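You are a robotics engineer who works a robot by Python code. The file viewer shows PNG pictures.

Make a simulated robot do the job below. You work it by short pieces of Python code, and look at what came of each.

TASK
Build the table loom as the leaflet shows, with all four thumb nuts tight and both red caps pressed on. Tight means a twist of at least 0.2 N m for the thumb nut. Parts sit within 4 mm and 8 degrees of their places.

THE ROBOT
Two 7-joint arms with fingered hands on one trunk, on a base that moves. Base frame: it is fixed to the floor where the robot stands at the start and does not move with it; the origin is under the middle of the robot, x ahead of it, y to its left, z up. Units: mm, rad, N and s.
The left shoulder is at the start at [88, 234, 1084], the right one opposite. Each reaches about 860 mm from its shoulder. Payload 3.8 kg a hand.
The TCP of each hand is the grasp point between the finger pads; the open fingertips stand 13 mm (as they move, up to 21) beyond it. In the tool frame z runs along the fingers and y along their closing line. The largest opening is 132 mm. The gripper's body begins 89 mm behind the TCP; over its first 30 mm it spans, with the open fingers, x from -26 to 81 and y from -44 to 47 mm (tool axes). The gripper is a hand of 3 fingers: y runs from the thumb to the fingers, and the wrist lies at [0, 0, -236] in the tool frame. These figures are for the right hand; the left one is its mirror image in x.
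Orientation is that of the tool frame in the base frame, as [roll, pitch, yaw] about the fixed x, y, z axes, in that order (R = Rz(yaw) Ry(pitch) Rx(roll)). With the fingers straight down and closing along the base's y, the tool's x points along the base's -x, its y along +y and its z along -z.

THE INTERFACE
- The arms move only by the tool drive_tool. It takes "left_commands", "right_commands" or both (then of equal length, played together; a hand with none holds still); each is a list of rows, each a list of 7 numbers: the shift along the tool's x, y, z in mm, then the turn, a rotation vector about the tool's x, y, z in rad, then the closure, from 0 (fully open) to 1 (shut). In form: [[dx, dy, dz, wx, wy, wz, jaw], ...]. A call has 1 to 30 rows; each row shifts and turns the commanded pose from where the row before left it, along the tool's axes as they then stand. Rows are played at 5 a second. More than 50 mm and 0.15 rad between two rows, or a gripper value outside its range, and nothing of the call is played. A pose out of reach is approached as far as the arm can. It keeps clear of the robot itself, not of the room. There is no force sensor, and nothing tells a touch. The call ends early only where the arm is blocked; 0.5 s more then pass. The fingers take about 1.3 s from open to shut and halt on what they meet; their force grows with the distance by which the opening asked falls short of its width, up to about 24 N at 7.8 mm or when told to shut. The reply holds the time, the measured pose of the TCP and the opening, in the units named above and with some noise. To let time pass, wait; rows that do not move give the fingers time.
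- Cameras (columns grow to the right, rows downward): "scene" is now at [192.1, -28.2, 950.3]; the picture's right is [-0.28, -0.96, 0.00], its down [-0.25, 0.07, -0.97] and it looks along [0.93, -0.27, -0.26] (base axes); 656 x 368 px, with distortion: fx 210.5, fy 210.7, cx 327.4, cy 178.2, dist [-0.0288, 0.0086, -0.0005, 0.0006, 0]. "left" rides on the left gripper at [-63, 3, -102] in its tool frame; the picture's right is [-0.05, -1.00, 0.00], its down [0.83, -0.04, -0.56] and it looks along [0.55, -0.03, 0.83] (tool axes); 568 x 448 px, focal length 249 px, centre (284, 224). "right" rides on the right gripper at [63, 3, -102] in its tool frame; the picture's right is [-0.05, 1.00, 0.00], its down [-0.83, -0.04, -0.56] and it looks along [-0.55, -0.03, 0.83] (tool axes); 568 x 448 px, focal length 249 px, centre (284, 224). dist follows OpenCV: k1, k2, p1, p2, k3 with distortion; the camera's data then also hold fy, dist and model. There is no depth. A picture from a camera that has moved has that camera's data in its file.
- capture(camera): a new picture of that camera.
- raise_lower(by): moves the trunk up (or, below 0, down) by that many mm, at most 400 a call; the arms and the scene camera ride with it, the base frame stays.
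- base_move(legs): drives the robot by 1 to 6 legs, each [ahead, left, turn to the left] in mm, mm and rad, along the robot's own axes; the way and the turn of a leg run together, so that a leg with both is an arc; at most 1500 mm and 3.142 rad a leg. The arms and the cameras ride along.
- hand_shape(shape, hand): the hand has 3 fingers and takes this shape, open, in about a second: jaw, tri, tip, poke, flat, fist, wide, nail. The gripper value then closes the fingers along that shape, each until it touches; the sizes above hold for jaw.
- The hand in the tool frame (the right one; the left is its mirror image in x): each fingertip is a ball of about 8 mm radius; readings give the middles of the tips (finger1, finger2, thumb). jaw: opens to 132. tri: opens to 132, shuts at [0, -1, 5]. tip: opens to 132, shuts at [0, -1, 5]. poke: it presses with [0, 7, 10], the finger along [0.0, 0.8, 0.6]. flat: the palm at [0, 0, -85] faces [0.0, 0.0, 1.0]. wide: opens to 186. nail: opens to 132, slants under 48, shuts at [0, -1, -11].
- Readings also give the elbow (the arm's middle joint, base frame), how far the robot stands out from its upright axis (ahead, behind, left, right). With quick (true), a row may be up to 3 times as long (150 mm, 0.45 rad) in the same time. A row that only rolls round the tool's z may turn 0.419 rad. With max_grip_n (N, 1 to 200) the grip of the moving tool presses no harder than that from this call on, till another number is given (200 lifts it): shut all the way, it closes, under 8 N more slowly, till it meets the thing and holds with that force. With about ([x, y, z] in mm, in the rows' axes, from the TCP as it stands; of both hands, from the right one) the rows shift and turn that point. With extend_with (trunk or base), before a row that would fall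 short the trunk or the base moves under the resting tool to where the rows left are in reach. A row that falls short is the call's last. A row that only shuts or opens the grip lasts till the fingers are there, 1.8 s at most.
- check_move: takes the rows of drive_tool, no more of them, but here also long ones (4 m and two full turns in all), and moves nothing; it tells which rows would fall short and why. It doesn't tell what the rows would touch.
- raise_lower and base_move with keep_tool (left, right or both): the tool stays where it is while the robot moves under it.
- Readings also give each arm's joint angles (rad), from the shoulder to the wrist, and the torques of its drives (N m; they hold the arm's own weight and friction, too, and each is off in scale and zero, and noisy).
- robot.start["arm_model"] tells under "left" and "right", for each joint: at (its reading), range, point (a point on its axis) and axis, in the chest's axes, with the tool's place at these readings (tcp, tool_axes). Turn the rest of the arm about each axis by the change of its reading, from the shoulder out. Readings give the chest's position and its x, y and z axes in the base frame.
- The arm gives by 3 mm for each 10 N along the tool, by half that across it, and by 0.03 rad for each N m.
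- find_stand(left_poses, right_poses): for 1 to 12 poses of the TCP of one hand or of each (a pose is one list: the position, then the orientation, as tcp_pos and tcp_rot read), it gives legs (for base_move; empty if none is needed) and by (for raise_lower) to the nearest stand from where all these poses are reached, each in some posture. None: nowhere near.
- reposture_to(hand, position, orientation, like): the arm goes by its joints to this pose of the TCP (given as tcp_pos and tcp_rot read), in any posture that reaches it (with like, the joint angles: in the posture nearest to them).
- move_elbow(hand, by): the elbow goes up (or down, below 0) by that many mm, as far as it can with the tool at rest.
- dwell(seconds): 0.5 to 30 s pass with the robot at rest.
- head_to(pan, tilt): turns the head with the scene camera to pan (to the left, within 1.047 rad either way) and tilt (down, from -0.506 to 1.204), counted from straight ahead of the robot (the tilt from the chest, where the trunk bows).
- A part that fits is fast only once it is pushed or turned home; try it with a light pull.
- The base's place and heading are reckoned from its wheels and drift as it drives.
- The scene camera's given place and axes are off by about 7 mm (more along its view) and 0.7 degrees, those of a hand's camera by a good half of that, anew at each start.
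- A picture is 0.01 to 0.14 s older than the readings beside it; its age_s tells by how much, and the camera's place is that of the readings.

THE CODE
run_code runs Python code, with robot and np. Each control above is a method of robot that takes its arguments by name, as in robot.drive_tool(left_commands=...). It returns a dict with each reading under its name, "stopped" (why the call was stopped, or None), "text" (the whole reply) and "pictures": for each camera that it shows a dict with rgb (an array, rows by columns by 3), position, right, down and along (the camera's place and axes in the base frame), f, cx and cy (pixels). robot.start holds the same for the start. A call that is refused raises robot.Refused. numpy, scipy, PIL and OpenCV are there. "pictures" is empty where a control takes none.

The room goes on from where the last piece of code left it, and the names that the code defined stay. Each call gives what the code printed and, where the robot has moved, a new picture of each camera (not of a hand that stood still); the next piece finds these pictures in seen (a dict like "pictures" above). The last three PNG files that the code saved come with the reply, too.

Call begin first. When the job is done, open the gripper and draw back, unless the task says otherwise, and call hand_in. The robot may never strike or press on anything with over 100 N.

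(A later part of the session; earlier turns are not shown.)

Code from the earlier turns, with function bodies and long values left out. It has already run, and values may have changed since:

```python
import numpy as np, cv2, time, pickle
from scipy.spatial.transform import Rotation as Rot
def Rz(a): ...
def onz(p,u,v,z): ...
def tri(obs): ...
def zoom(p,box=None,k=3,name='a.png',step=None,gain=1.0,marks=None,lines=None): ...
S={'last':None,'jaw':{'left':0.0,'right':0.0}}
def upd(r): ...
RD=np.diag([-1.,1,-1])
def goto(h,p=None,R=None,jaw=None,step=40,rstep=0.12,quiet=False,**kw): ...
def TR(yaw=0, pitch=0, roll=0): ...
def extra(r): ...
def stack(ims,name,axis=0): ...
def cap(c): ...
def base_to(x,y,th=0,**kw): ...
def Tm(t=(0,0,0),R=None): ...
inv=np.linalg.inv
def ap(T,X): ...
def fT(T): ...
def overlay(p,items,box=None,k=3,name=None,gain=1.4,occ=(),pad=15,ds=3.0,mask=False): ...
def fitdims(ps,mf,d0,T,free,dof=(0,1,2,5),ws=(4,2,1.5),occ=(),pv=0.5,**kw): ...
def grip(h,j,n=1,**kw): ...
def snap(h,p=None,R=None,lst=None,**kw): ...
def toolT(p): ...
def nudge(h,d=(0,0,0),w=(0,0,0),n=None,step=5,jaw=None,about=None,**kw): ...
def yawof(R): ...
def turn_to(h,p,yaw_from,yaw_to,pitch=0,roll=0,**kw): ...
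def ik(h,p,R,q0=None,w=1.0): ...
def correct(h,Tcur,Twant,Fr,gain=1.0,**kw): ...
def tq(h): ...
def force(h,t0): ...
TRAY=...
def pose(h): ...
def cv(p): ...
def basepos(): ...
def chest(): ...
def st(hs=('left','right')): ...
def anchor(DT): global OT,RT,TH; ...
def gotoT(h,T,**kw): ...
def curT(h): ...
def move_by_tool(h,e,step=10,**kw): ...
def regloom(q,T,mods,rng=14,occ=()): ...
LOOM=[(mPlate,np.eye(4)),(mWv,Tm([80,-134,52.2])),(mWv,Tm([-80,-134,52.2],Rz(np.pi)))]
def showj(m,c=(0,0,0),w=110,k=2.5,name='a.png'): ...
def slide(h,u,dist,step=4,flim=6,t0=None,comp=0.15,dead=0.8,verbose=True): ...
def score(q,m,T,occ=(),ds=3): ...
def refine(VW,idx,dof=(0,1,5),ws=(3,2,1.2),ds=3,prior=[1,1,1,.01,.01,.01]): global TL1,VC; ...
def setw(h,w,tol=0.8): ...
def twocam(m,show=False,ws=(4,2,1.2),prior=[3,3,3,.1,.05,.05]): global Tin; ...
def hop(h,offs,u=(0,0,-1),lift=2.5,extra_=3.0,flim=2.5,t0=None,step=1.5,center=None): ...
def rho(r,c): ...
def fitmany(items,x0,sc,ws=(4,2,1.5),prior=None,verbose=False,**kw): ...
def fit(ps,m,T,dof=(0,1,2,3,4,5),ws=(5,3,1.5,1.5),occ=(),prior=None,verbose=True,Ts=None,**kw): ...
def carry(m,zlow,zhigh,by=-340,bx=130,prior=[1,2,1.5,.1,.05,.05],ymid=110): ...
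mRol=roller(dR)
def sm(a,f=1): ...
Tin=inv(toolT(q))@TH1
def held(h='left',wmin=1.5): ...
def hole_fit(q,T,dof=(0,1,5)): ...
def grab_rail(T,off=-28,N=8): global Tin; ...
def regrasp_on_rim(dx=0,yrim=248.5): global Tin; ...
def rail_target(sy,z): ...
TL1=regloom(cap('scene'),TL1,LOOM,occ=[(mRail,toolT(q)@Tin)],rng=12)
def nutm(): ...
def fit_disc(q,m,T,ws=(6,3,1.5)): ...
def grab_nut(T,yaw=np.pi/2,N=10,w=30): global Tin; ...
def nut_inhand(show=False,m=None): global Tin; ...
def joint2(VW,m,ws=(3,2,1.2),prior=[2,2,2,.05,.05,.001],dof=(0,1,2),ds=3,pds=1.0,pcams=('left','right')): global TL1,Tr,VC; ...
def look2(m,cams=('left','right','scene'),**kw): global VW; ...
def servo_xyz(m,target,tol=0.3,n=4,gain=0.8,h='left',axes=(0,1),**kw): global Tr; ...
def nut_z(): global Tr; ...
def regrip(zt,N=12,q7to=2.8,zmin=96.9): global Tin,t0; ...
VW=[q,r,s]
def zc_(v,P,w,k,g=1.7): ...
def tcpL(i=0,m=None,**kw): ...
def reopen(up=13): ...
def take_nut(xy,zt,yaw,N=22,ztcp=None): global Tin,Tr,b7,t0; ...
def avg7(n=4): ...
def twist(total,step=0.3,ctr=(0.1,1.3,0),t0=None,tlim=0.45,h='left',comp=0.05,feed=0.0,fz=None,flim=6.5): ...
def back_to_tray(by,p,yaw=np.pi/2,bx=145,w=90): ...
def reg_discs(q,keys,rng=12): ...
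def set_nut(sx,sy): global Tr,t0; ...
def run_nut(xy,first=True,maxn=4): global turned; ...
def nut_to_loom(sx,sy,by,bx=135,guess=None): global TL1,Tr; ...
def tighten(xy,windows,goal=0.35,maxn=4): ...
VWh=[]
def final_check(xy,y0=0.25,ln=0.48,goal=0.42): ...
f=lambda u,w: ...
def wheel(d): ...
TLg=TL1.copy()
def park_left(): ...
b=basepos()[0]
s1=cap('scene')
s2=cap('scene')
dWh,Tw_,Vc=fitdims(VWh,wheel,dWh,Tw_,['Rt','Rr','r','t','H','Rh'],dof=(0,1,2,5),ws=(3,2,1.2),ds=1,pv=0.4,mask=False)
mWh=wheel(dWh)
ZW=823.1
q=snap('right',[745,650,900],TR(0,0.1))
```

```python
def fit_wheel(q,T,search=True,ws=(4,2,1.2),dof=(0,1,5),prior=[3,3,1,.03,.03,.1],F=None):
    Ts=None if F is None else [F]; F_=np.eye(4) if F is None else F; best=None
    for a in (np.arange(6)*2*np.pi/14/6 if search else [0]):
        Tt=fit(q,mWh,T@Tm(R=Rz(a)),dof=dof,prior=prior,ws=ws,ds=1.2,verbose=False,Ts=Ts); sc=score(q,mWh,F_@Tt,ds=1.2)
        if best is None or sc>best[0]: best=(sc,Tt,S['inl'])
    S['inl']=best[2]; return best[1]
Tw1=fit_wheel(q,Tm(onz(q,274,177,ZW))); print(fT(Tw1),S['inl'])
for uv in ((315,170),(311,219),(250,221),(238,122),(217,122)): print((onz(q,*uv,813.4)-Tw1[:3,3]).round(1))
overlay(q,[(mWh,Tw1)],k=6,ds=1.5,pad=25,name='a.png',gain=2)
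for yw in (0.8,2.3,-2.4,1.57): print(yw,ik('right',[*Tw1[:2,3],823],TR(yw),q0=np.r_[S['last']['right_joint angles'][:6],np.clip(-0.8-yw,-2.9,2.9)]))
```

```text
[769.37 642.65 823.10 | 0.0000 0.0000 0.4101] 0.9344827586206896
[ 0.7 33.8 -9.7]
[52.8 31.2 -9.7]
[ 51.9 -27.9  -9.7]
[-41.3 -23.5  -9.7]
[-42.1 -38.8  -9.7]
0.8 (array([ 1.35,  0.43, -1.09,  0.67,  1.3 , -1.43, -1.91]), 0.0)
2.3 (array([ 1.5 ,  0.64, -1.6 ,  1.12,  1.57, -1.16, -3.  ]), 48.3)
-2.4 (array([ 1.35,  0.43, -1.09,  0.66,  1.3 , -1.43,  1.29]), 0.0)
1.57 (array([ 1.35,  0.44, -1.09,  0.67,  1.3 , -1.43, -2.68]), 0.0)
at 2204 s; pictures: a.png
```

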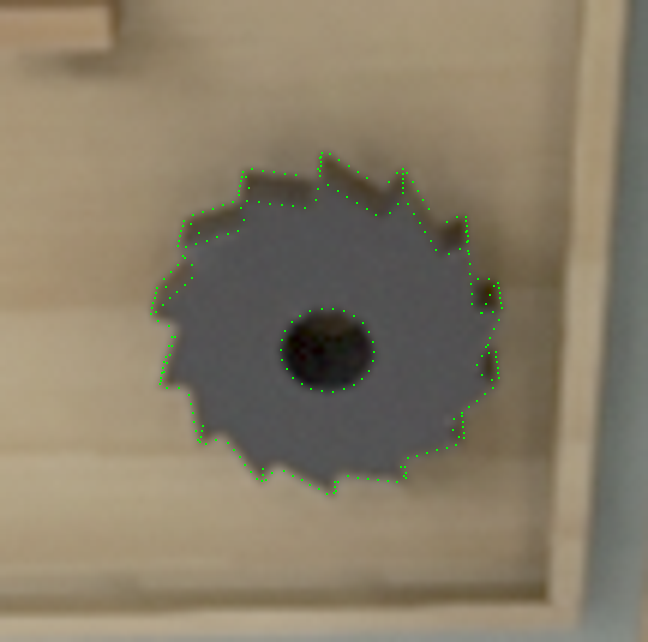

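```python
def wheel_inhand(show=False,search=False,h='right',ws=(3,2,1.2)):
    global Tin
    q=snap(h); Tin=fit_wheel(q,Tin,search=search,dof=(0,1,2,3,4,5),prior=[3,3,1.5,.08,.08,.15],ws=ws,F=toolT(q))
    T=Tin@Tm(R=RD); print('t',S['last']['clock'],'inhand',T[:3,3].round(2),'axis',T[:3,2].round(3),'inl %.2f'%S['inl'],S['last'][h+'_gripper_width'],q['tips'])
    if show: overlay(q,[(mWh,toolT(q)@Tin)],k=6,ds=1.5,pad=25,name='b.png',gain=2)
    return q
def grab_wheel(T,yaw,N=12):
    global Tin
    h='right'; R=TR(yaw); G=lambda T:Tm(T[:3,3]-R@[0,1.0,0]+[0,0,-0.3],R)
    goto(h,G(T)[:3,3]+[0,0,45],R,quiet=True,step=25); setw(h,55); gotoT(h,Tm([0,0,22])@G(T),step=10,quiet=True)
    q=snap(h); T=fit_wheel(q,T,search=False,ws=(6,3,1.5)); print(fT(T),S['inl'])
    e=inv(toolT(q))@Tm([0,0,22])@G(T); print(fT(e)); move_by_tool(h,e)
    t0=tq(h); nudge(h,(0,0,-10),step=5); slide(h,(0,0,-1),12,step=3,flim=3.5,t0=t0,comp=0)
    q=snap(h); T=fit_wheel(q,T,search=False,ws=(3,1.5)); e=inv(toolT(q))@G(T); print(fT(e),ap(toolT(q),q['tips'])[:,2])
    if np.linalg.norm(e[:3,3])>0.9: nudge(h,toolT(q)[:3,:3]@e[:3,3],n=1)
    grip(h,1.0,n=1,max_grip_n=N); print(force(h,t0).round(1))
    Tin=inv(curT(h))@T
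    nudge(h,(0,0,15),step=4); held(h,20); print(force(h,t0).round(1))
    return wheel_inhand(True,True,ws=(5,2.5,1.2))
q=grab_wheel(Tw1,-np.pi/2); TRAY.pop('w1')
```

```text
setw 54.7 [[11.9, 35.2, 5.1], [-12.1, 34.6, 5.0], [-0.8, -35.8, 4.1]]
[770.14 643.28 823.10 | 0.0000 0.0000 0.4054] 0.8986013986013986
[1.17 2.54 0.25 | 0.0029 -0.0035 0.0014]
slide 3:-0.3[0.3, -0.3, 0.0] 6:-0.1[0.1, -0.3, 0.0] 9:-0.0[0.3, -0.2, 0.0] 12:-0.1[0.7, 0.1, 0.0] moved [ 0.5  1.6 -9.3]
[-1.19 0.38 1.87 | -0.0043 0.0008 0.0000] [819.413 819.534 820.729]
grip right 1.0 w 39.5 [[12.5, 27.2, 5.2], [-12.8, 27.3, 4.3], [-0.7, -28.0, 4.2]] 
[ 0.4 -0.2 -0.5  0.  -0.  -0. ]
[ 1.  -0.3 -1.3  0.  -0.  -0. ]
t 2218.6 inhand [ 0.45  1.32 -1.12] axis [-0.006 -0.004  1.   ] inl 0.95 39.1 [[11.8, 27.6, 5.3], [-12.8, 27.3, 4.3], [-0.7, -28.0, 4.2]]
at 2219 s; pictures: scene, right, b.png
```

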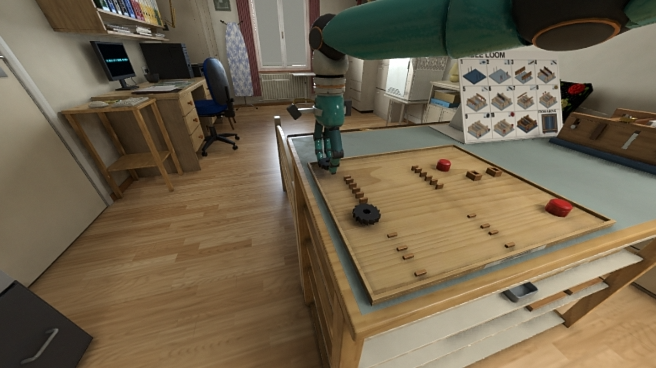

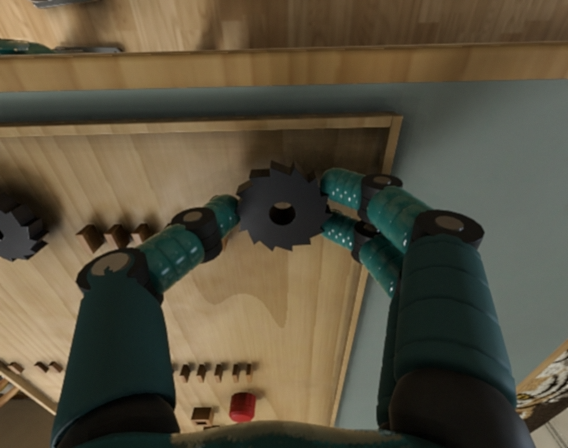

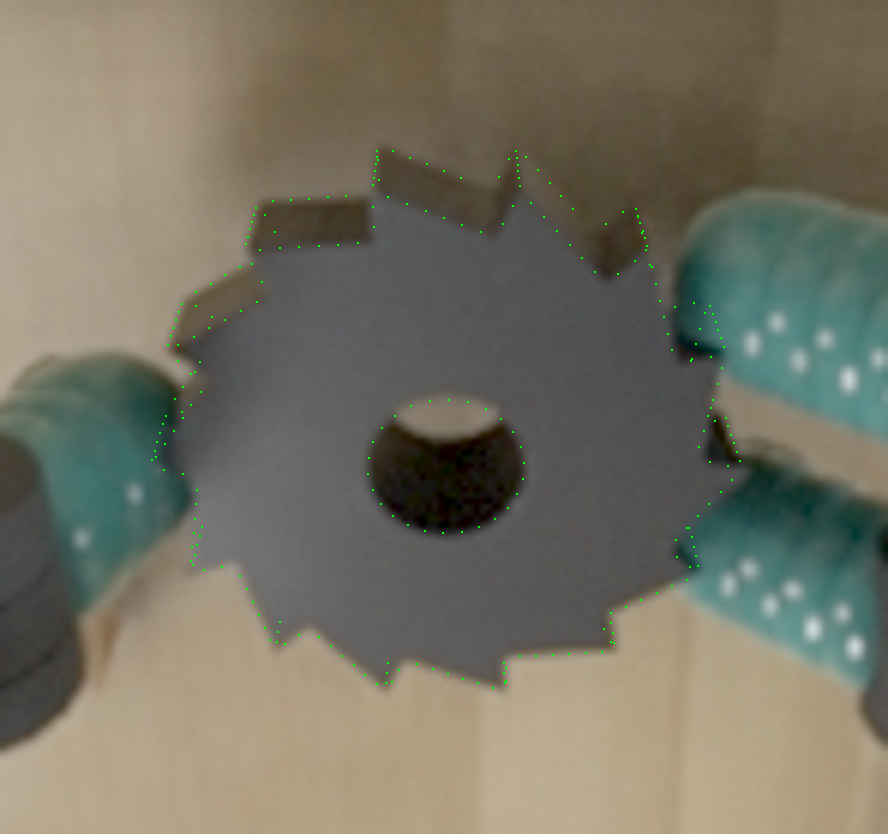

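```python
def wheel_to_side(psi,by=-420,bx=150,inh=None,wmin=20):
    global TL1
    h='right'; nudge(h,(0,0,872-pose(h)[0][2]),step=10); held(h,wmin)
    b=basepos()[0]; y0=yawof(pose(h)[1]); turn_to(h,[b[0]+430,b[1]-170,872],y0,psi,step=20); held(h,wmin)
    base_to(140,310); held(h,wmin); b=basepos()[0]
    goto(h,[b[0]+430,b[1]-150,1000],TR(psi),step=20,quiet=True); held(h,wmin)
    goto(h,[b[0]+430,b[1]-60,1020],TR(psi,0,np.pi/2),step=20,rstep=0.08); held(h,wmin); st(h)
    inh()
    upd(robot.head_to(pan=0.3,tilt=0.45))
    base_to(bx,by); held(h,wmin)
    TL1=regloom(cap('scene'),TLg,LOOM,rng=16); st()
wheel_to_side(0.5,inh=wheel_inhand)
s=cap('scene'); overlay(s,[(a,TL1@b) for a,b in LOOM],k=3,name='a.png')
```

```text
base (array([140.699, 312.736]), np.float64(-0.009693500827690105)) 
goto right [ 570.9  163.1 1006.8] err [0.2 0.3 6.8] [ 0.    -0.002 -0.003] w 39.1
goto right [ 571.3  251.8 1017.7] err [ 0.6 -1.  -2.3] [ 0.003 -0.005 -0.003] w 39.1
right [ 571.3  251.8 1017.7] x [-0.875  0.005 -0.484] z [0.003 1.    0.003] w 39.1 jaw q [0.557, 0.695, -0.368, 1.682, 2.257, -1.063, -1.806] elb [ 304. -112.  966.]
t 2236.0 base [140.8 312.8] -0.01 trunk [-483.0, -1.0]
t 2236.5 inhand [ 0.28  1.22 -0.62] axis [0.004 0.002 1.   ] inl 0.86 39.1 [[12.3, 27.3, 5.0], [-12.8, 27.3, 4.3], [-0.7, -28.0, 4.2]]
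base (array([ 146.524, -427.256]), np.float64(-0.014693500827690109)) 
  loom scene [596.98 -269.08 817.40 | 0.0000 0.0000 -0.0637]
left [ 491.3 -199.3 1079.9] x [-0.014 -0.98   0.199] z [-0.005 -0.199 -0.98 ] w 26.6 jaw q [2.122, 1.566, -1.775, 2.18, -1.04, 1.272, 0.918] elb [ 298.   77. 1342.]
right [ 577.8 -487.6 1017.9] x [-0.876  0.007 -0.483] z [0.006 1.    0.003] w 37.8 jaw q [0.557, 0.696, -0.367, 1.684, 2.257, -1.061, -1.805] elb [ 308. -850.  968.]
t 2244.7 base [ 146.5 -427.3] -0.015 trunk [-483.0, -1.0]
at 2245 s; pictures: scene, right, left, a.png
```

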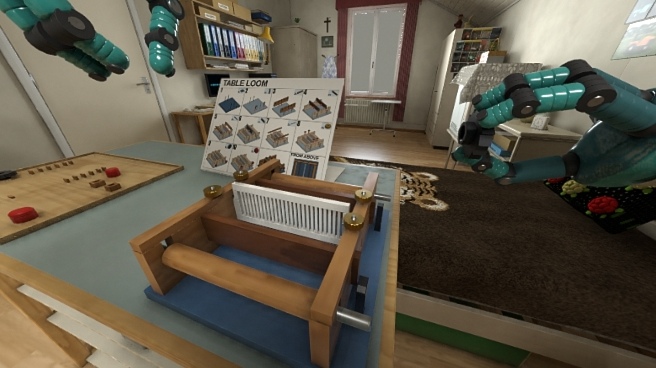

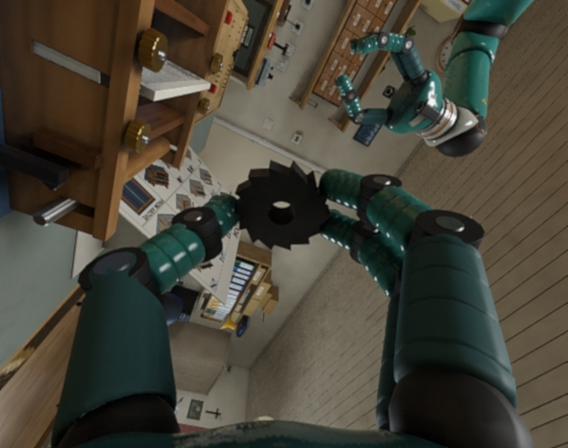

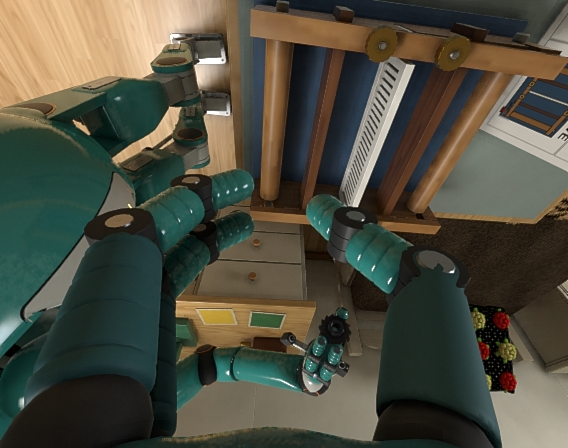

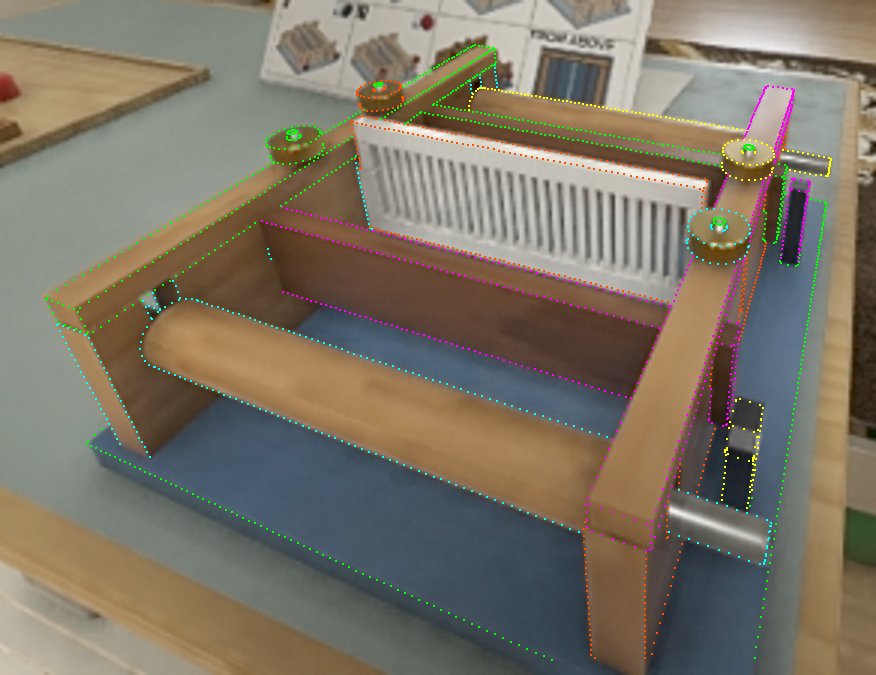

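```python
TL0=Tm([614,-257,817.4],Rz(-0.02))
def reanchor():
    global TL1,TLg
    anchor(TL1@inv(TL0)); TL1=TL0.copy(); TLg=TL0.copy(); print('base',basepos())
reanchor()
base_to(150,-440,0.0); TL1=regloom(cap('scene'),TL1,LOOM,rng=8); reanchor()
r=upd(robot.raise_lower(by=-70)); print(extra(r)); st(); print(chest()[0],[v for k,v in S['last'].items() if k.startswith('stands')])
RH=lambda psi:TL1[:3,:3]@TR(psi,0,np.pi/2)
print(ik('right',ap(TL1,[118,-185,46]),RH(0.5)),ik('right',ap(TL1,[118,-135,46]),RH(0.5)),ik('left',[700,-372,985],TR(-np.pi/2),q0=np.r_[S['last']['left_joint angles'][:6],-2.0]))
```

```text
base (array([ 170.888, -434.707]), np.float64(0.029004580320132978))
base (array([ 148.873, -437.347]), np.float64(0.0010045803201329528)) 
  loom scene [614.06 -257.24 817.40 | 0.0000 0.0000 -0.0203]
base (array([ 148.876, -437.257]), np.float64(0.0013290590085089926))

left [ 491.8 -207.3 1012.9] x [ 0.002 -0.98   0.2  ] z [-0.001 -0.2   -0.98 ] w 26.6 jaw q [1.609, 1.695, -0.791, 2.334, -1.065, 1.506, 1.117] elb [ 336.   89. 1199.]
right [ 582.4 -494.7  949.3] x [-0.873 -0.002 -0.488] z [-0.004  1.     0.004] w 37.8 jaw q [0.613, 0.487, 0.0, 1.897, 1.939, -1.274, -1.566] elb [ 322. -806.  835.]
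t 2247.5 base [ 148.7 -437.3] 0.001 trunk [-413.0, 69.0]
[ 178.382 -436.865 1114.5  ] [[484.0, 280.0, 596.0, 440.0]]
(array([ 0.99,  0.33, -0.08,  1.07,  1.9 , -1.36, -2.  ]), 0.0) (array([ 1.03,  0.25, -0.12,  1.05,  1.86, -1.28, -2.  ]), 0.0) (array([ 1.98,  0.76, -1.19,  1.39, -1.46,  1.72, -2.06]), 0.0)
at 2247 s; pictures: scene, right, left
```

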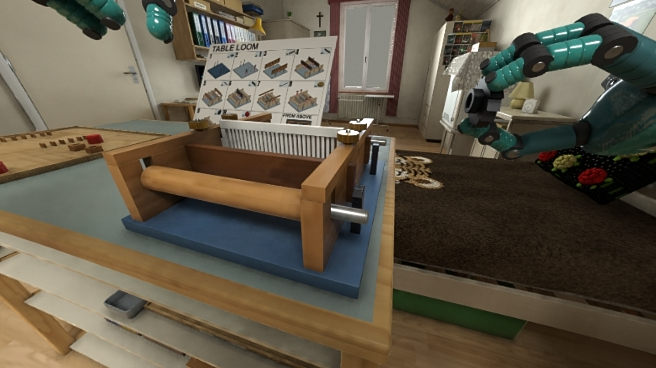

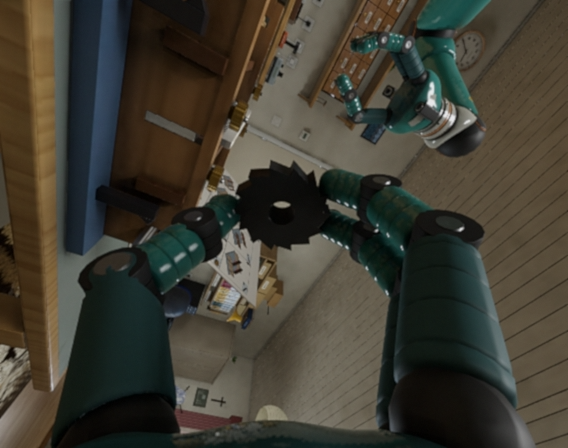

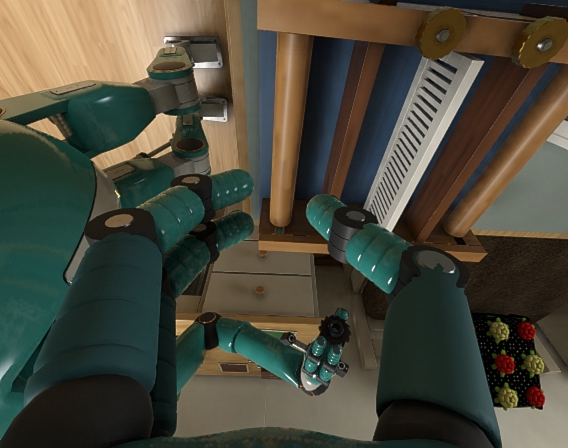

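```python
psi=0.5
p=ap(TL1,[118,-205,46]); goto('right',[p[0],p[1],930],RH(psi),step=20,quiet=True); goto('right',p,RH(psi),step=12); held('right',20)
setw('left',120); turn_to('left',[690,-365,1000],np.pi/2,-np.pi/2,step=25); goto('left',[700,-372,980],TR(-np.pi/2),quiet=True)
q=wheel_inhand(); Tr=inv(TL1)@curT('right')@Tin; print(fT(Tr))
WP=dict(dof=(0,1,2,3,4,5),prior=[3,3,3,.04,.04,.05],pcams=('left','right','scene'),pds=1.5)
look2(mWh,ws=(5,3,1.2),**WP); showj(mWh,c=(0,0,-20),w=70,k=3.5); st()
```

```text
goto right [ 727.7 -464.6  864.2] err [-0.2 -0.3  0.8] [ 0.003  0.002 -0.005] w 37.3
setw 119.5 [[-12.4, 67.4, 5.2], [12.7, 67.7, 4.9], [-0.7, -69.1, 4.3]]
t 2261.8 inhand [ 1.8   1.86 -1.51] axis [-0.013  0.014  1.   ] inl 0.74 37.6 [[12.2, 27.9, 4.8], [-11.7, 23.8, 5.0], [0.3, -26.9, 3.8]]
[115.53 -205.78 48.27 | 0.6561 -1.8411 1.8007]
part [114.09 -207.85 46.92 | 0.6341 -1.7433 1.8360] sd [0.129 0.161 0.081 0.006 0.006 0.005] loom [ 614.9 -256.5] -0.0215 inl 0.78
left [ 699.7 -372.3  980.7] x [-0.004  1.     0.003] z [ 0.001  0.003 -1.   ] w 119.5 jaw q [1.965, 0.757, -1.169, 1.4, -1.482, 1.738, -2.051] elb [ 540. -126. 1167.]
right [ 727.9 -463.6  864.9] x [-0.878  0.02  -0.478] z [0.022 1.    0.002] w 37.6 jaw q [0.981, 0.365, -0.072, 1.084, 1.929, -1.375, -1.991] elb [ 424. -738.  872.]
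t 2262.3 base [ 148.8 -437.3] 0.001 trunk [-413.0, 69.0]
at 2262 s; pictures: scene, right, left, a.png
```

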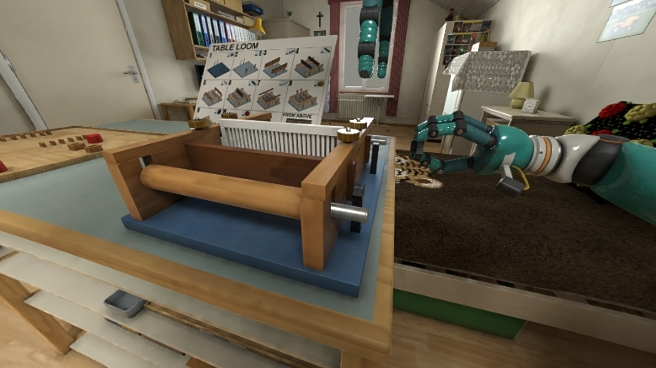

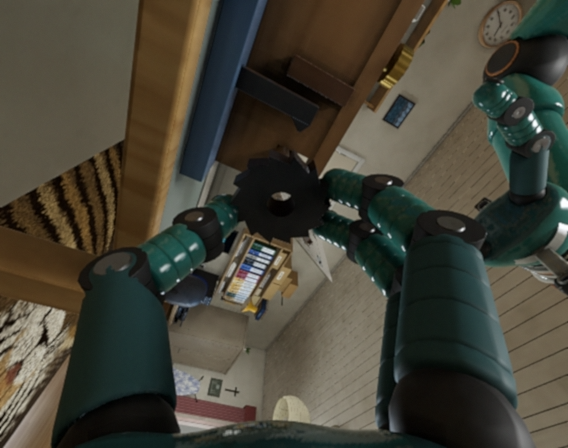

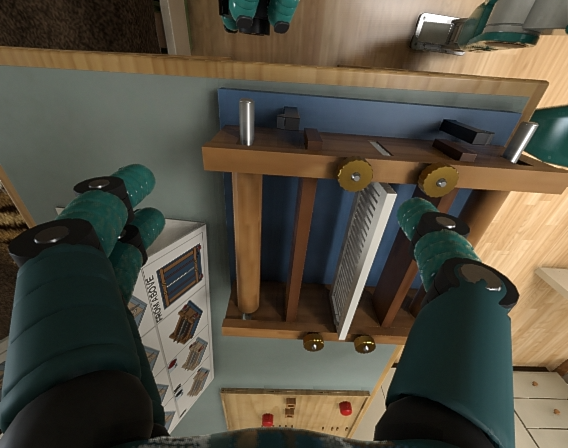

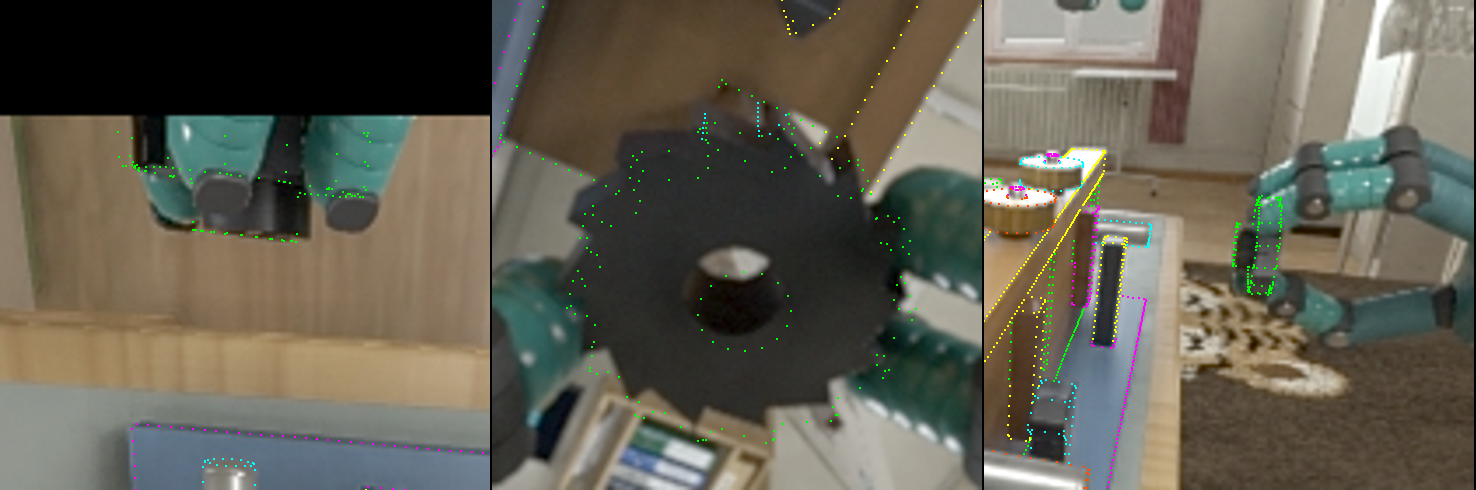

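```python
def wheel_inhand(show=False,h='right',rng=(-4,-2,0,2,4)):
    global Tin
    q=snap(h); F_=toolT(q); best=None; c0=Tin[:3,3].copy()
    for dx in rng:
        for a in np.arange(5)*2*np.pi/14/5:
            T=Tm(c0+[dx,0,0],RD@Rz(a)); T=fit(q,mWh,T,dof=(0,1,5),prior=[3,3,1,.05,.05,.1],ws=(3,1.5),ds=2,verbose=False,Ts=[F_],thr=1.5); sc=score(q,mWh,F_@T,ds=1.2)
            if best is None or sc>best[0]: best=(sc,T)
    Tin=fit(q,mWh,best[1],prior=[3,3,1.5,.06,.06,.1],ws=(2,1.2),ds=1.2,verbose=False,Ts=[F_],thr=1.5)
    T=Tin@Tm(R=RD); print('t',S['last']['clock'],'inhand',T[:3,3].round(2),'axis',T[:3,2].round(3),'inl %.2f'%S['inl'],S['last'][h+'_gripper_width'],q['tips'])
    if show: overlay(q,[(mWh,F_@Tin)],k=6,ds=1.5,pad=25,name='b.png',gain=2.4)
    return q
q=wheel_inhand(); upd(robot.dwell(seconds=2)); q=wheel_inhand(True,rng=(-1.5,0,1.5))
```

```text
t 2262.8 inhand [ 5.47  0.84 -0.98] axis [0.011 0.006 1.   ] inl 0.90 37.6 [[12.2, 27.9, 4.8], [-11.7, 23.8, 5.0], [0.3, -26.9, 3.8]]
t 2265.3 inhand [ 5.44  0.86 -0.98] axis [0.013 0.006 1.   ] inl 0.90 37.6 [[12.2, 27.9, 4.8], [-11.7, 23.8, 5.0], [0.3, -26.9, 3.8]]
at 2265 s; pictures: scene, b.png
```

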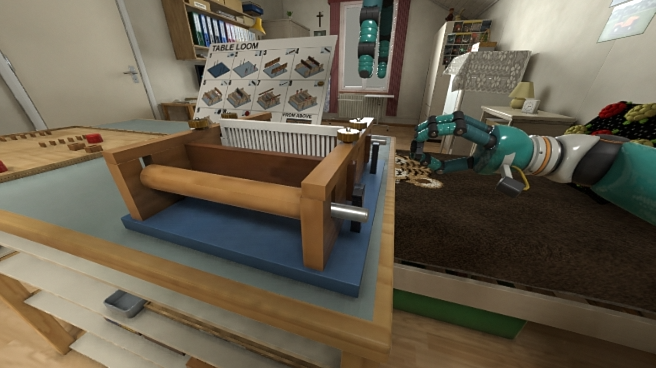

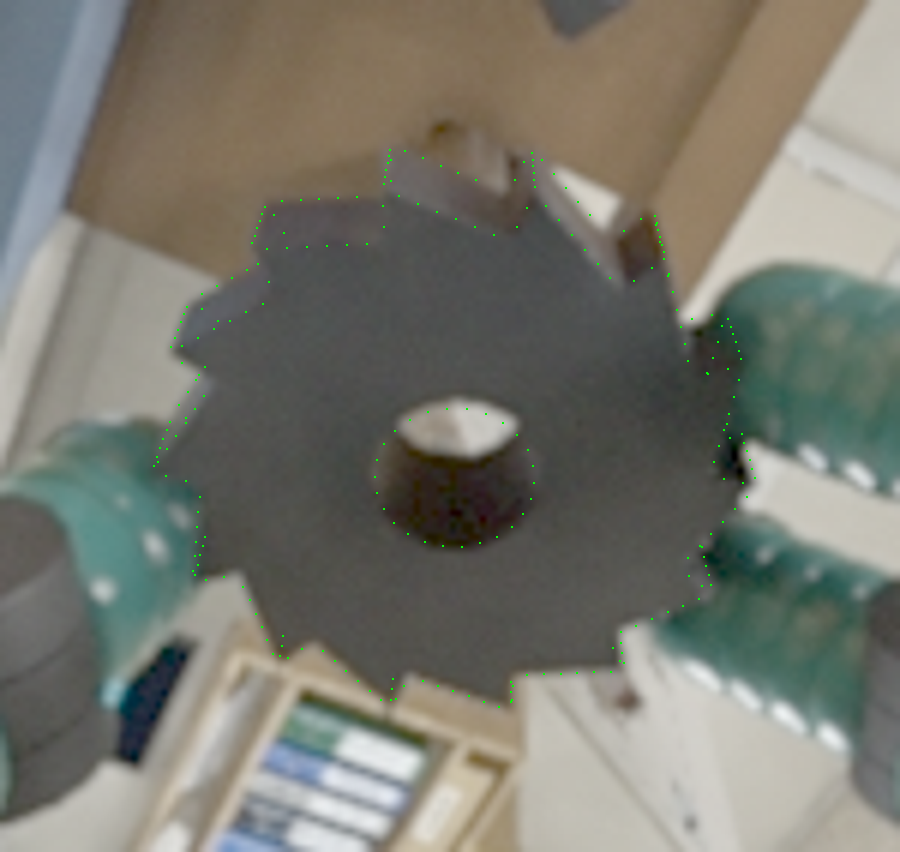

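```python
def axle(i):
    T=LOOM[i][1]; return ap(T,[-149.5,0,0]),-T[:3,0]      # end point, outward direction
def align_to_axle(m,i,gap,L,gain=0.8,h='right'):
    """put the part's axis on the axle's, its inner end 'gap' in front of the axle's end"""
    global Tr
    E,u=axle(i); a=Tr[:3,2]; w=np.cross(a,u); tip=ap(Tr,[0,0,-L]); d=E+u*gap-tip; dl=d-u*(d@u); d=u*(d@u)+gain*dl
    Rw=Rot.from_rotvec(w*gain).as_matrix(); Tn=Tm(tip+d)@Tm(R=Rw)@Tm(-tip)@Tr
    correct(h,Tr,Tn,TL1,step=4); Tr=Tn
def axle_err(i,L):
    E,u=axle(i); tip=ap(Tr,[0,0,-L]); e=tip-E; print('   tip-axle x %.2f z %.2f gap %.2f'%(e[0]-u[0]*(e@u),e[2]-u[2]*(e@u),e@u),'axis',Tr[:3,2].round(3)); return e-u*(e@u),e@u
Tr=inv(TL1)@curT('right')@Tin
look2(mWh,ws=(3,2,1.2),**WP); refine(VW,[7],dof=(0,1,2),prior=[1,1,1,1,1,1]); print(axle(7)); axle_err(7,18)
align_to_axle(mWh,7,5,18,gain=1.0); held('right',20); look2(mWh,ws=(3,2,1.2),**WP); axle_err(7,18)
showj(mWh,c=(0,0,-15),w=55,k=4.5)
```

```text
part [111.88 -208.12 44.41 | 1.4842 -0.5108 0.5127] sd [0.125 0.119 0.088 0.007 0.006 0.004] loom [ 614.9 -256.5] -0.0212 inl 0.78
loom [614.89 -256.56 817.40 | 0.0000 0.0000 -0.0215]
7 [117.92 1.24 44.83 | 0.0019 -0.0019 1.5730]
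(array([ 118.254, -148.261,   44.466]), array([ 0.002, -1.   , -0.002]))
   tip-axle x -6.35 z -0.38 gap 41.85 axis [-0.007 -1.     0.024]
part [119.35 -170.96 44.41 | 1.5148 -0.4973 0.5194] sd [0.12  0.098 0.123 0.008 0.007 0.004] loom [ 614.9 -256.6] -0.0213 inl 0.79
   tip-axle x 0.82 z -0.05 gap 4.71 axis [ 0.015 -1.     0.   ]
at 2269 s; pictures: scene, right, a.png
```

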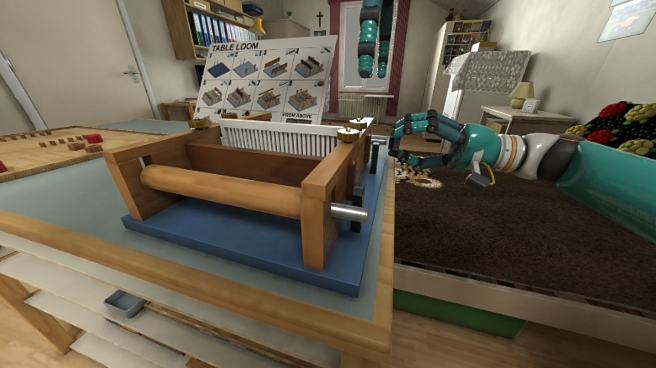

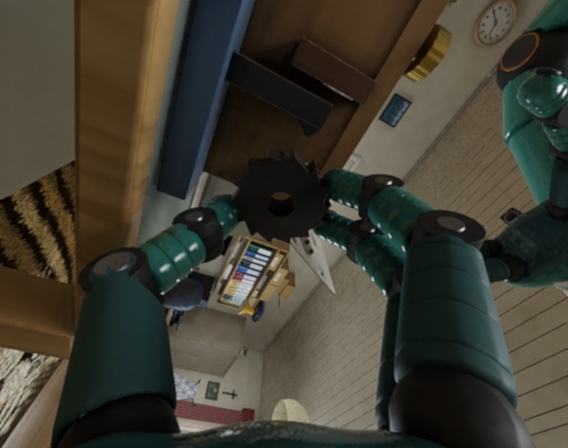

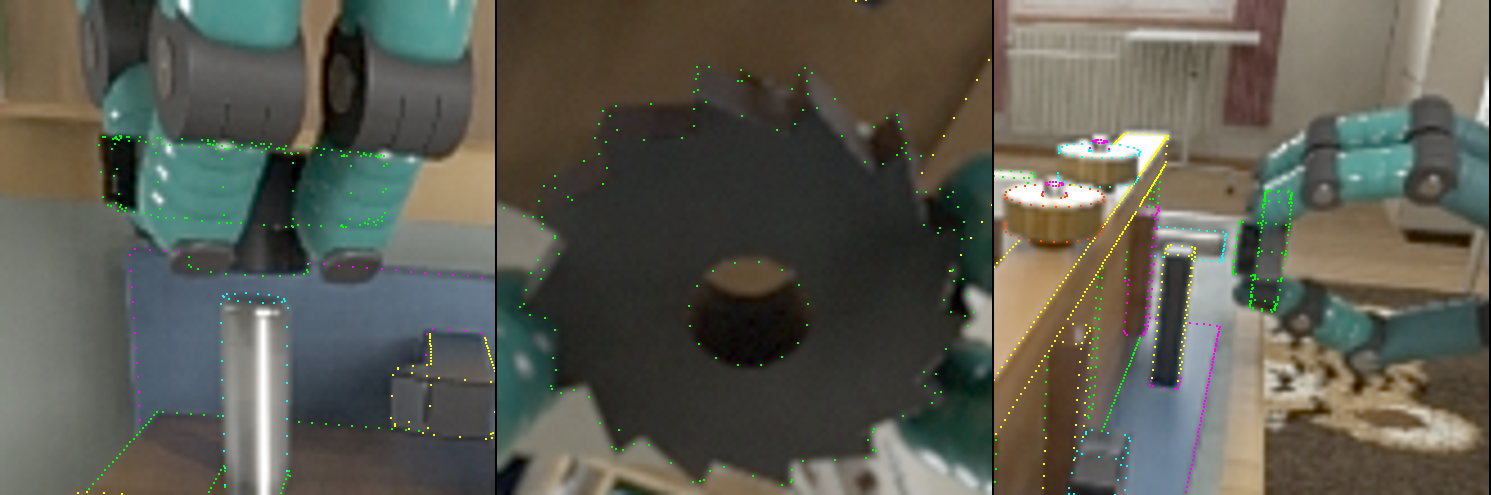

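```python
LOOM[7]=(mRol,Tm([117.9,1.2,45.9],Rz(1.573)))
align_to_axle(mWh,7,3,18,gain=0.8); look2(mWh,ws=(3,2,1.2),**WP); e,g=axle_err(7,18)
if np.linalg.norm(e)>0.5: nudge('right',-0.7*TL1[:3,:3]@e,n=1)
uy=TL1[:3,:3]@[0,1,0]; t0=tq('right')
d,ax=slide('right',uy,g+8,step=1.25,flim=3.5,t0=t0,comp=0.1)
Tr=Tm([0,d-0.5,0])@Tr; look2(mWh,ws=(4,2,1.2),**WP); axle_err(7,18); showj(mWh,c=(0,0,-15),w=55,k=4.5)
```

```text
part [118.51 -169.61 45.54 | 1.5257 -0.5095 0.5053] sd [0.113 0.092 0.112 0.007 0.007 0.004] loom [ 614.7 -256.4] -0.0211 inl 0.79
   tip-axle x 0.23 z -0.09 gap 3.31 axis [ 0.002 -1.    -0.015]
slide 1:-0.3[0.4, -0.0, 0.4] 2:0.4[0.2, -0.0, 0.4] 4:-0.1[0.5, -0.0, 0.6] 5:0.1[-0.0, 0.0, 0.3] 6:0.6[0.1, -0.0, 0.3] 8:0.2[-0.4, 0.0, -0.0] 9:0.1[0.1, -0.0, 0.5] 10:0.5[0.4, -0.0, 0.6] 11:0.5[-0.1, 0.0, 0.3] 11:-0.5[0.5, -0.0, 0.2] moved [ 1.1 10.7 -0.2]
part [118.86 -158.89 46.72 | 1.5025 -0.4750 0.5377] sd [0.119 0.095 0.116 0.008 0.008 0.004] loom [ 614.8 -256.8] -0.0212 inl 0.78
   tip-axle x 0.02 z 0.46 gap -7.39 axis [ 0.035 -0.999  0.02 ]
at 2275 s; pictures: scene, right, a.png
```

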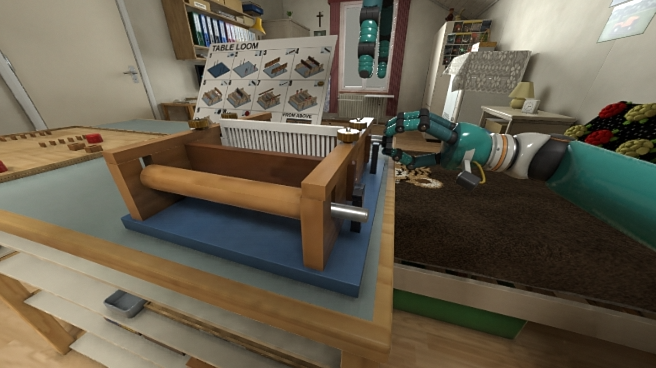

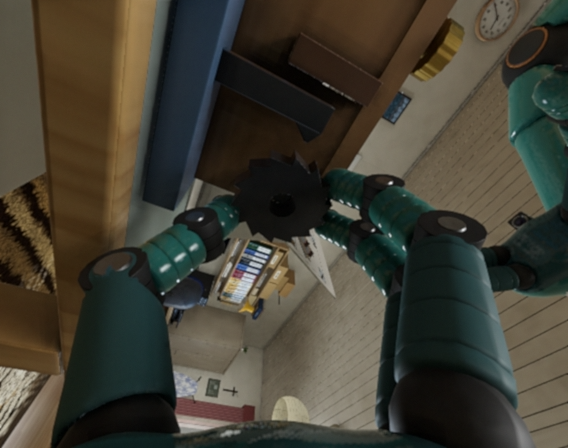

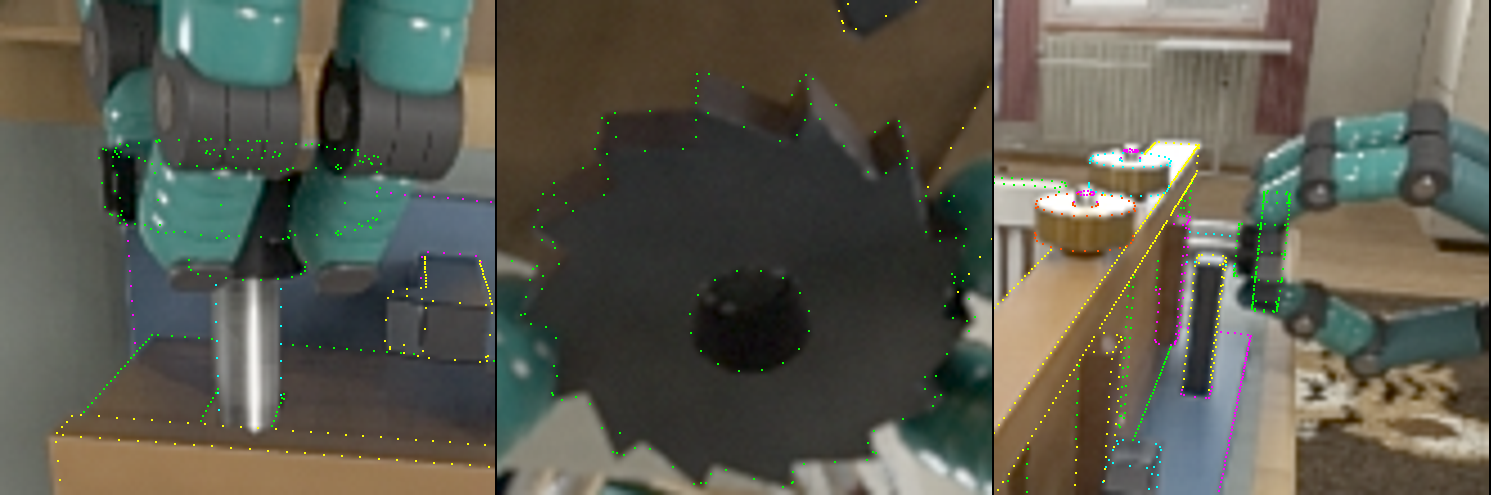

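```python
d,ax=slide('right',uy,21.5,step=1.5,flim=3.5,t0=t0,comp=0.15)
Tr=Tm([0,d-0.5,0])@Tr; look2(mWh,ws=(4,2,1.2),**WP); axle_err(7,18); showj(mWh,c=(0,0,-10),w=55,k=4.5); print(force('right',t0).round(1))
```

```text
slide 2:0.3[0.5, -0.0, 0.4] 3:-0.1[0.3, -0.0, -0.0] 4:0.9[0.4, -0.0, 0.7] 6:0.1[0.6, -0.0, -0.3] 8:0.7[0.1, -0.0, -0.2] 9:1.0[0.1, -0.0, -0.0] 10:0.8[0.4, -0.0, -0.2] 12:0.0[0.4, -0.0, -0.1] 14:1.1[0.5, -0.0, -0.6] 15:1.1[0.4, -0.0, -0.2] 16:1.4[-0.1, 0.0, -0.4] 18:1.3[-0.3, 0.0, -0.5] 20:1.4[0.5, -0.0, -0.2] 21:1.0[-0.2, 0.0, -0.5] 22:0.6[0.2, -0.0, -0.8] moved [-1.1 20.  -0.2]
part [118.95 -137.97 46.67 | 1.5310 -0.4790 0.5484] sd [0.142 0.097 0.189 0.01  0.011 0.005] loom [ 614.8 -257. ] -0.0214 inl 0.78
   tip-axle x -0.09 z 0.89 gap -28.31 axis [ 0.048 -0.999 -0.007]
[-0.  -0.3 -0.5 -0.  -0.   0. ]
at 2283 s; pictures: scene, right, a.png
```

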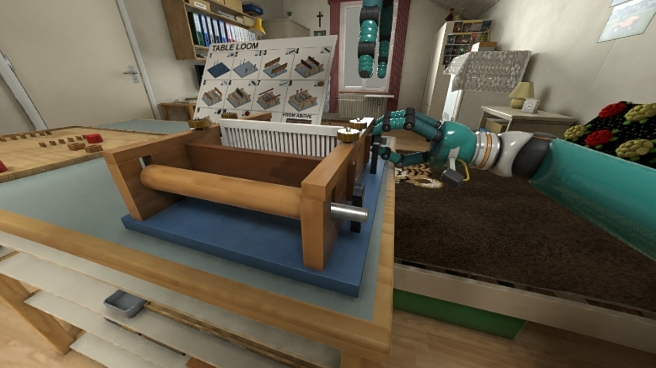

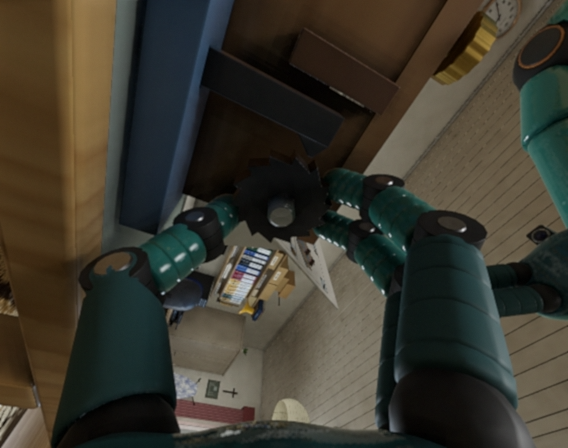

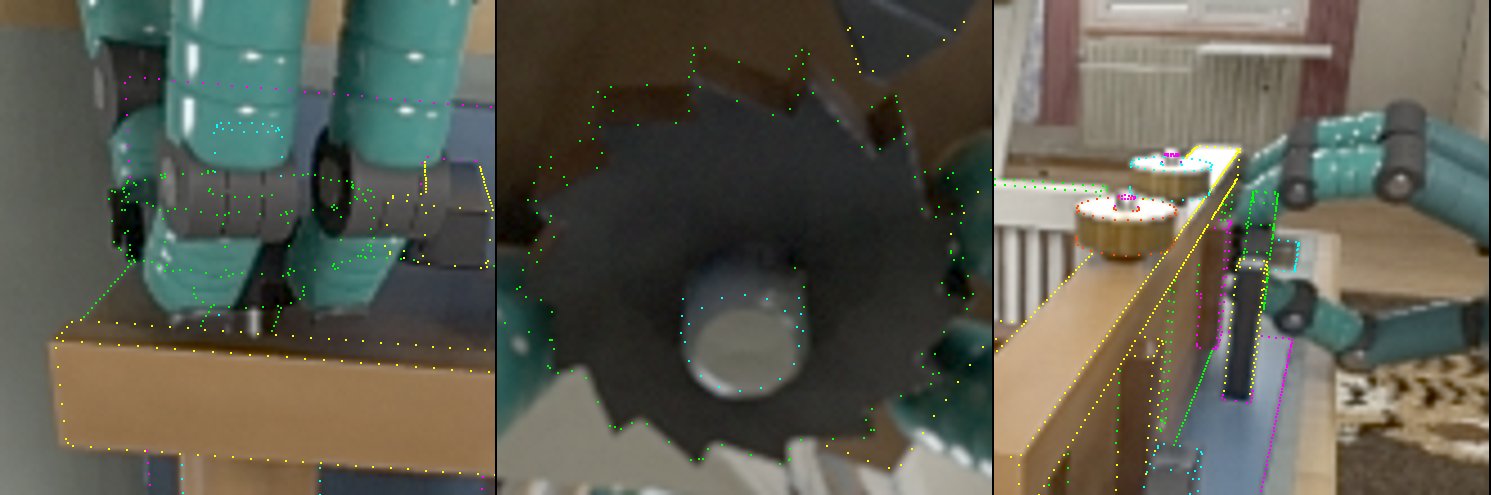

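```python
import inspect
print(force('right',t0).round(1))
slide('right',uy,1.6,step=0.8,flim=3.5,t0=t0,comp=0)
print(force('right',t0).round(1)); st('right')
```

```text
[-0.  -0.3 -0.5 -0.  -0.   0. ]
slide 1:1.2[0.6, -0.0, -0.1] 2:0.5[-0.7, 0.0, -0.6] moved [ 2.3  2.8 -0.3]
[-0.7 -0.5 -0.6 -0.  -0.   0.1]
right [ 737.4 -392.6  865.6] x [-0.879  0.035 -0.475] z [0.025 0.999 0.028] w 37.6 jaw q [1.052, 0.241, -0.105, 1.005, 1.876, -1.288, -2.019] elb [ 439. -694.  870.]
t 2284.7 base [ 148.8 -437.3] 0.001 trunk [-413.0, 69.0]
at 2285 s; pictures: scene
```

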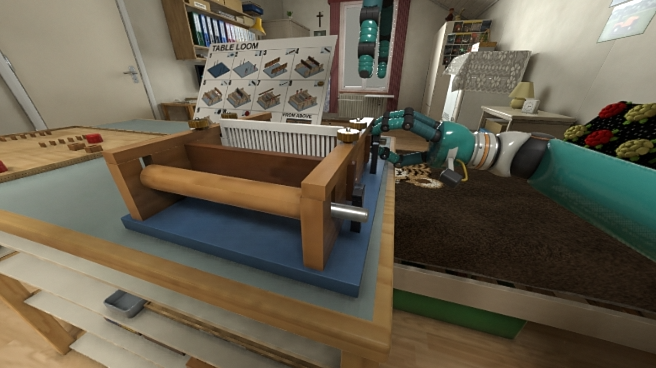

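```python
print(WP)
Tr=inv(TL1)@curT('right')@Tin
look2(mWh,ws=(3,1.5),**WP)
print(fT(Tr)); axle_err(7,18)
showj(mWh,Tr[:3,3],45,6)
```

```text
{'dof': (0, 1, 2, 3, 4, 5), 'prior': [3, 3, 3, 0.04, 0.04, 0.05], 'pcams': ('left', 'right', 'scene'), 'pds': 1.5}
part [118.86 -135.60 46.22 | 1.5639 -0.5439 0.5233] sd [0.15  0.131 0.148 0.011 0.009 0.007] loom [ 614.9 -256.5] -0.0213 inl 0.74
[118.86 -135.60 46.22 | 1.5639 -0.5439 0.5233]
   tip-axle x 0.57 z 1.39 gap -30.66 axis [ 0.007 -0.998 -0.059]
at 2285 s; pictures: scene, a.png
```

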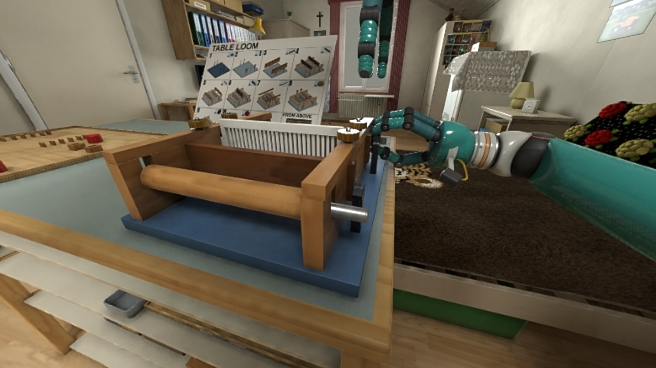

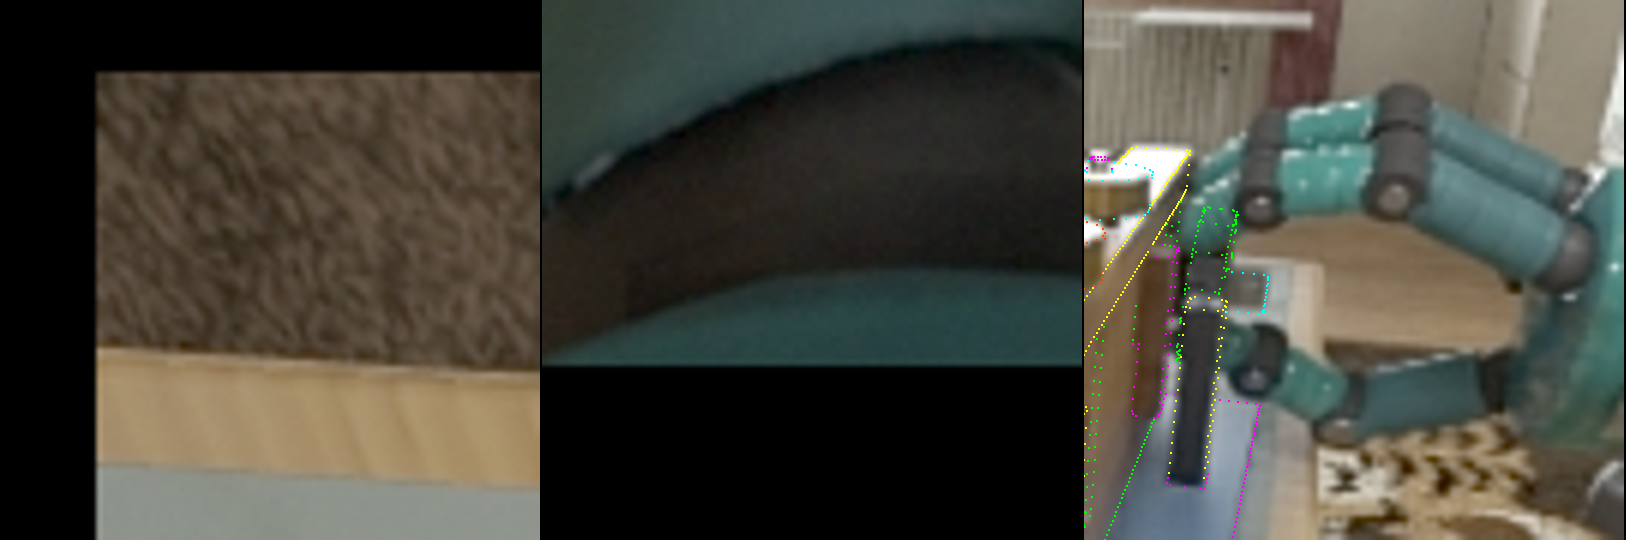

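```python
from PIL import Image
Image.fromarray(np.hstack([VW[0]['rgb'],VW[1]['rgb']])).resize((1704,672)).save('b.png')
print(fT(Tin))
```

```text
[5.44 0.86 -0.98 | -0.2336 -3.1200 0.0107]
at 2285 s; pictures: b.png
```

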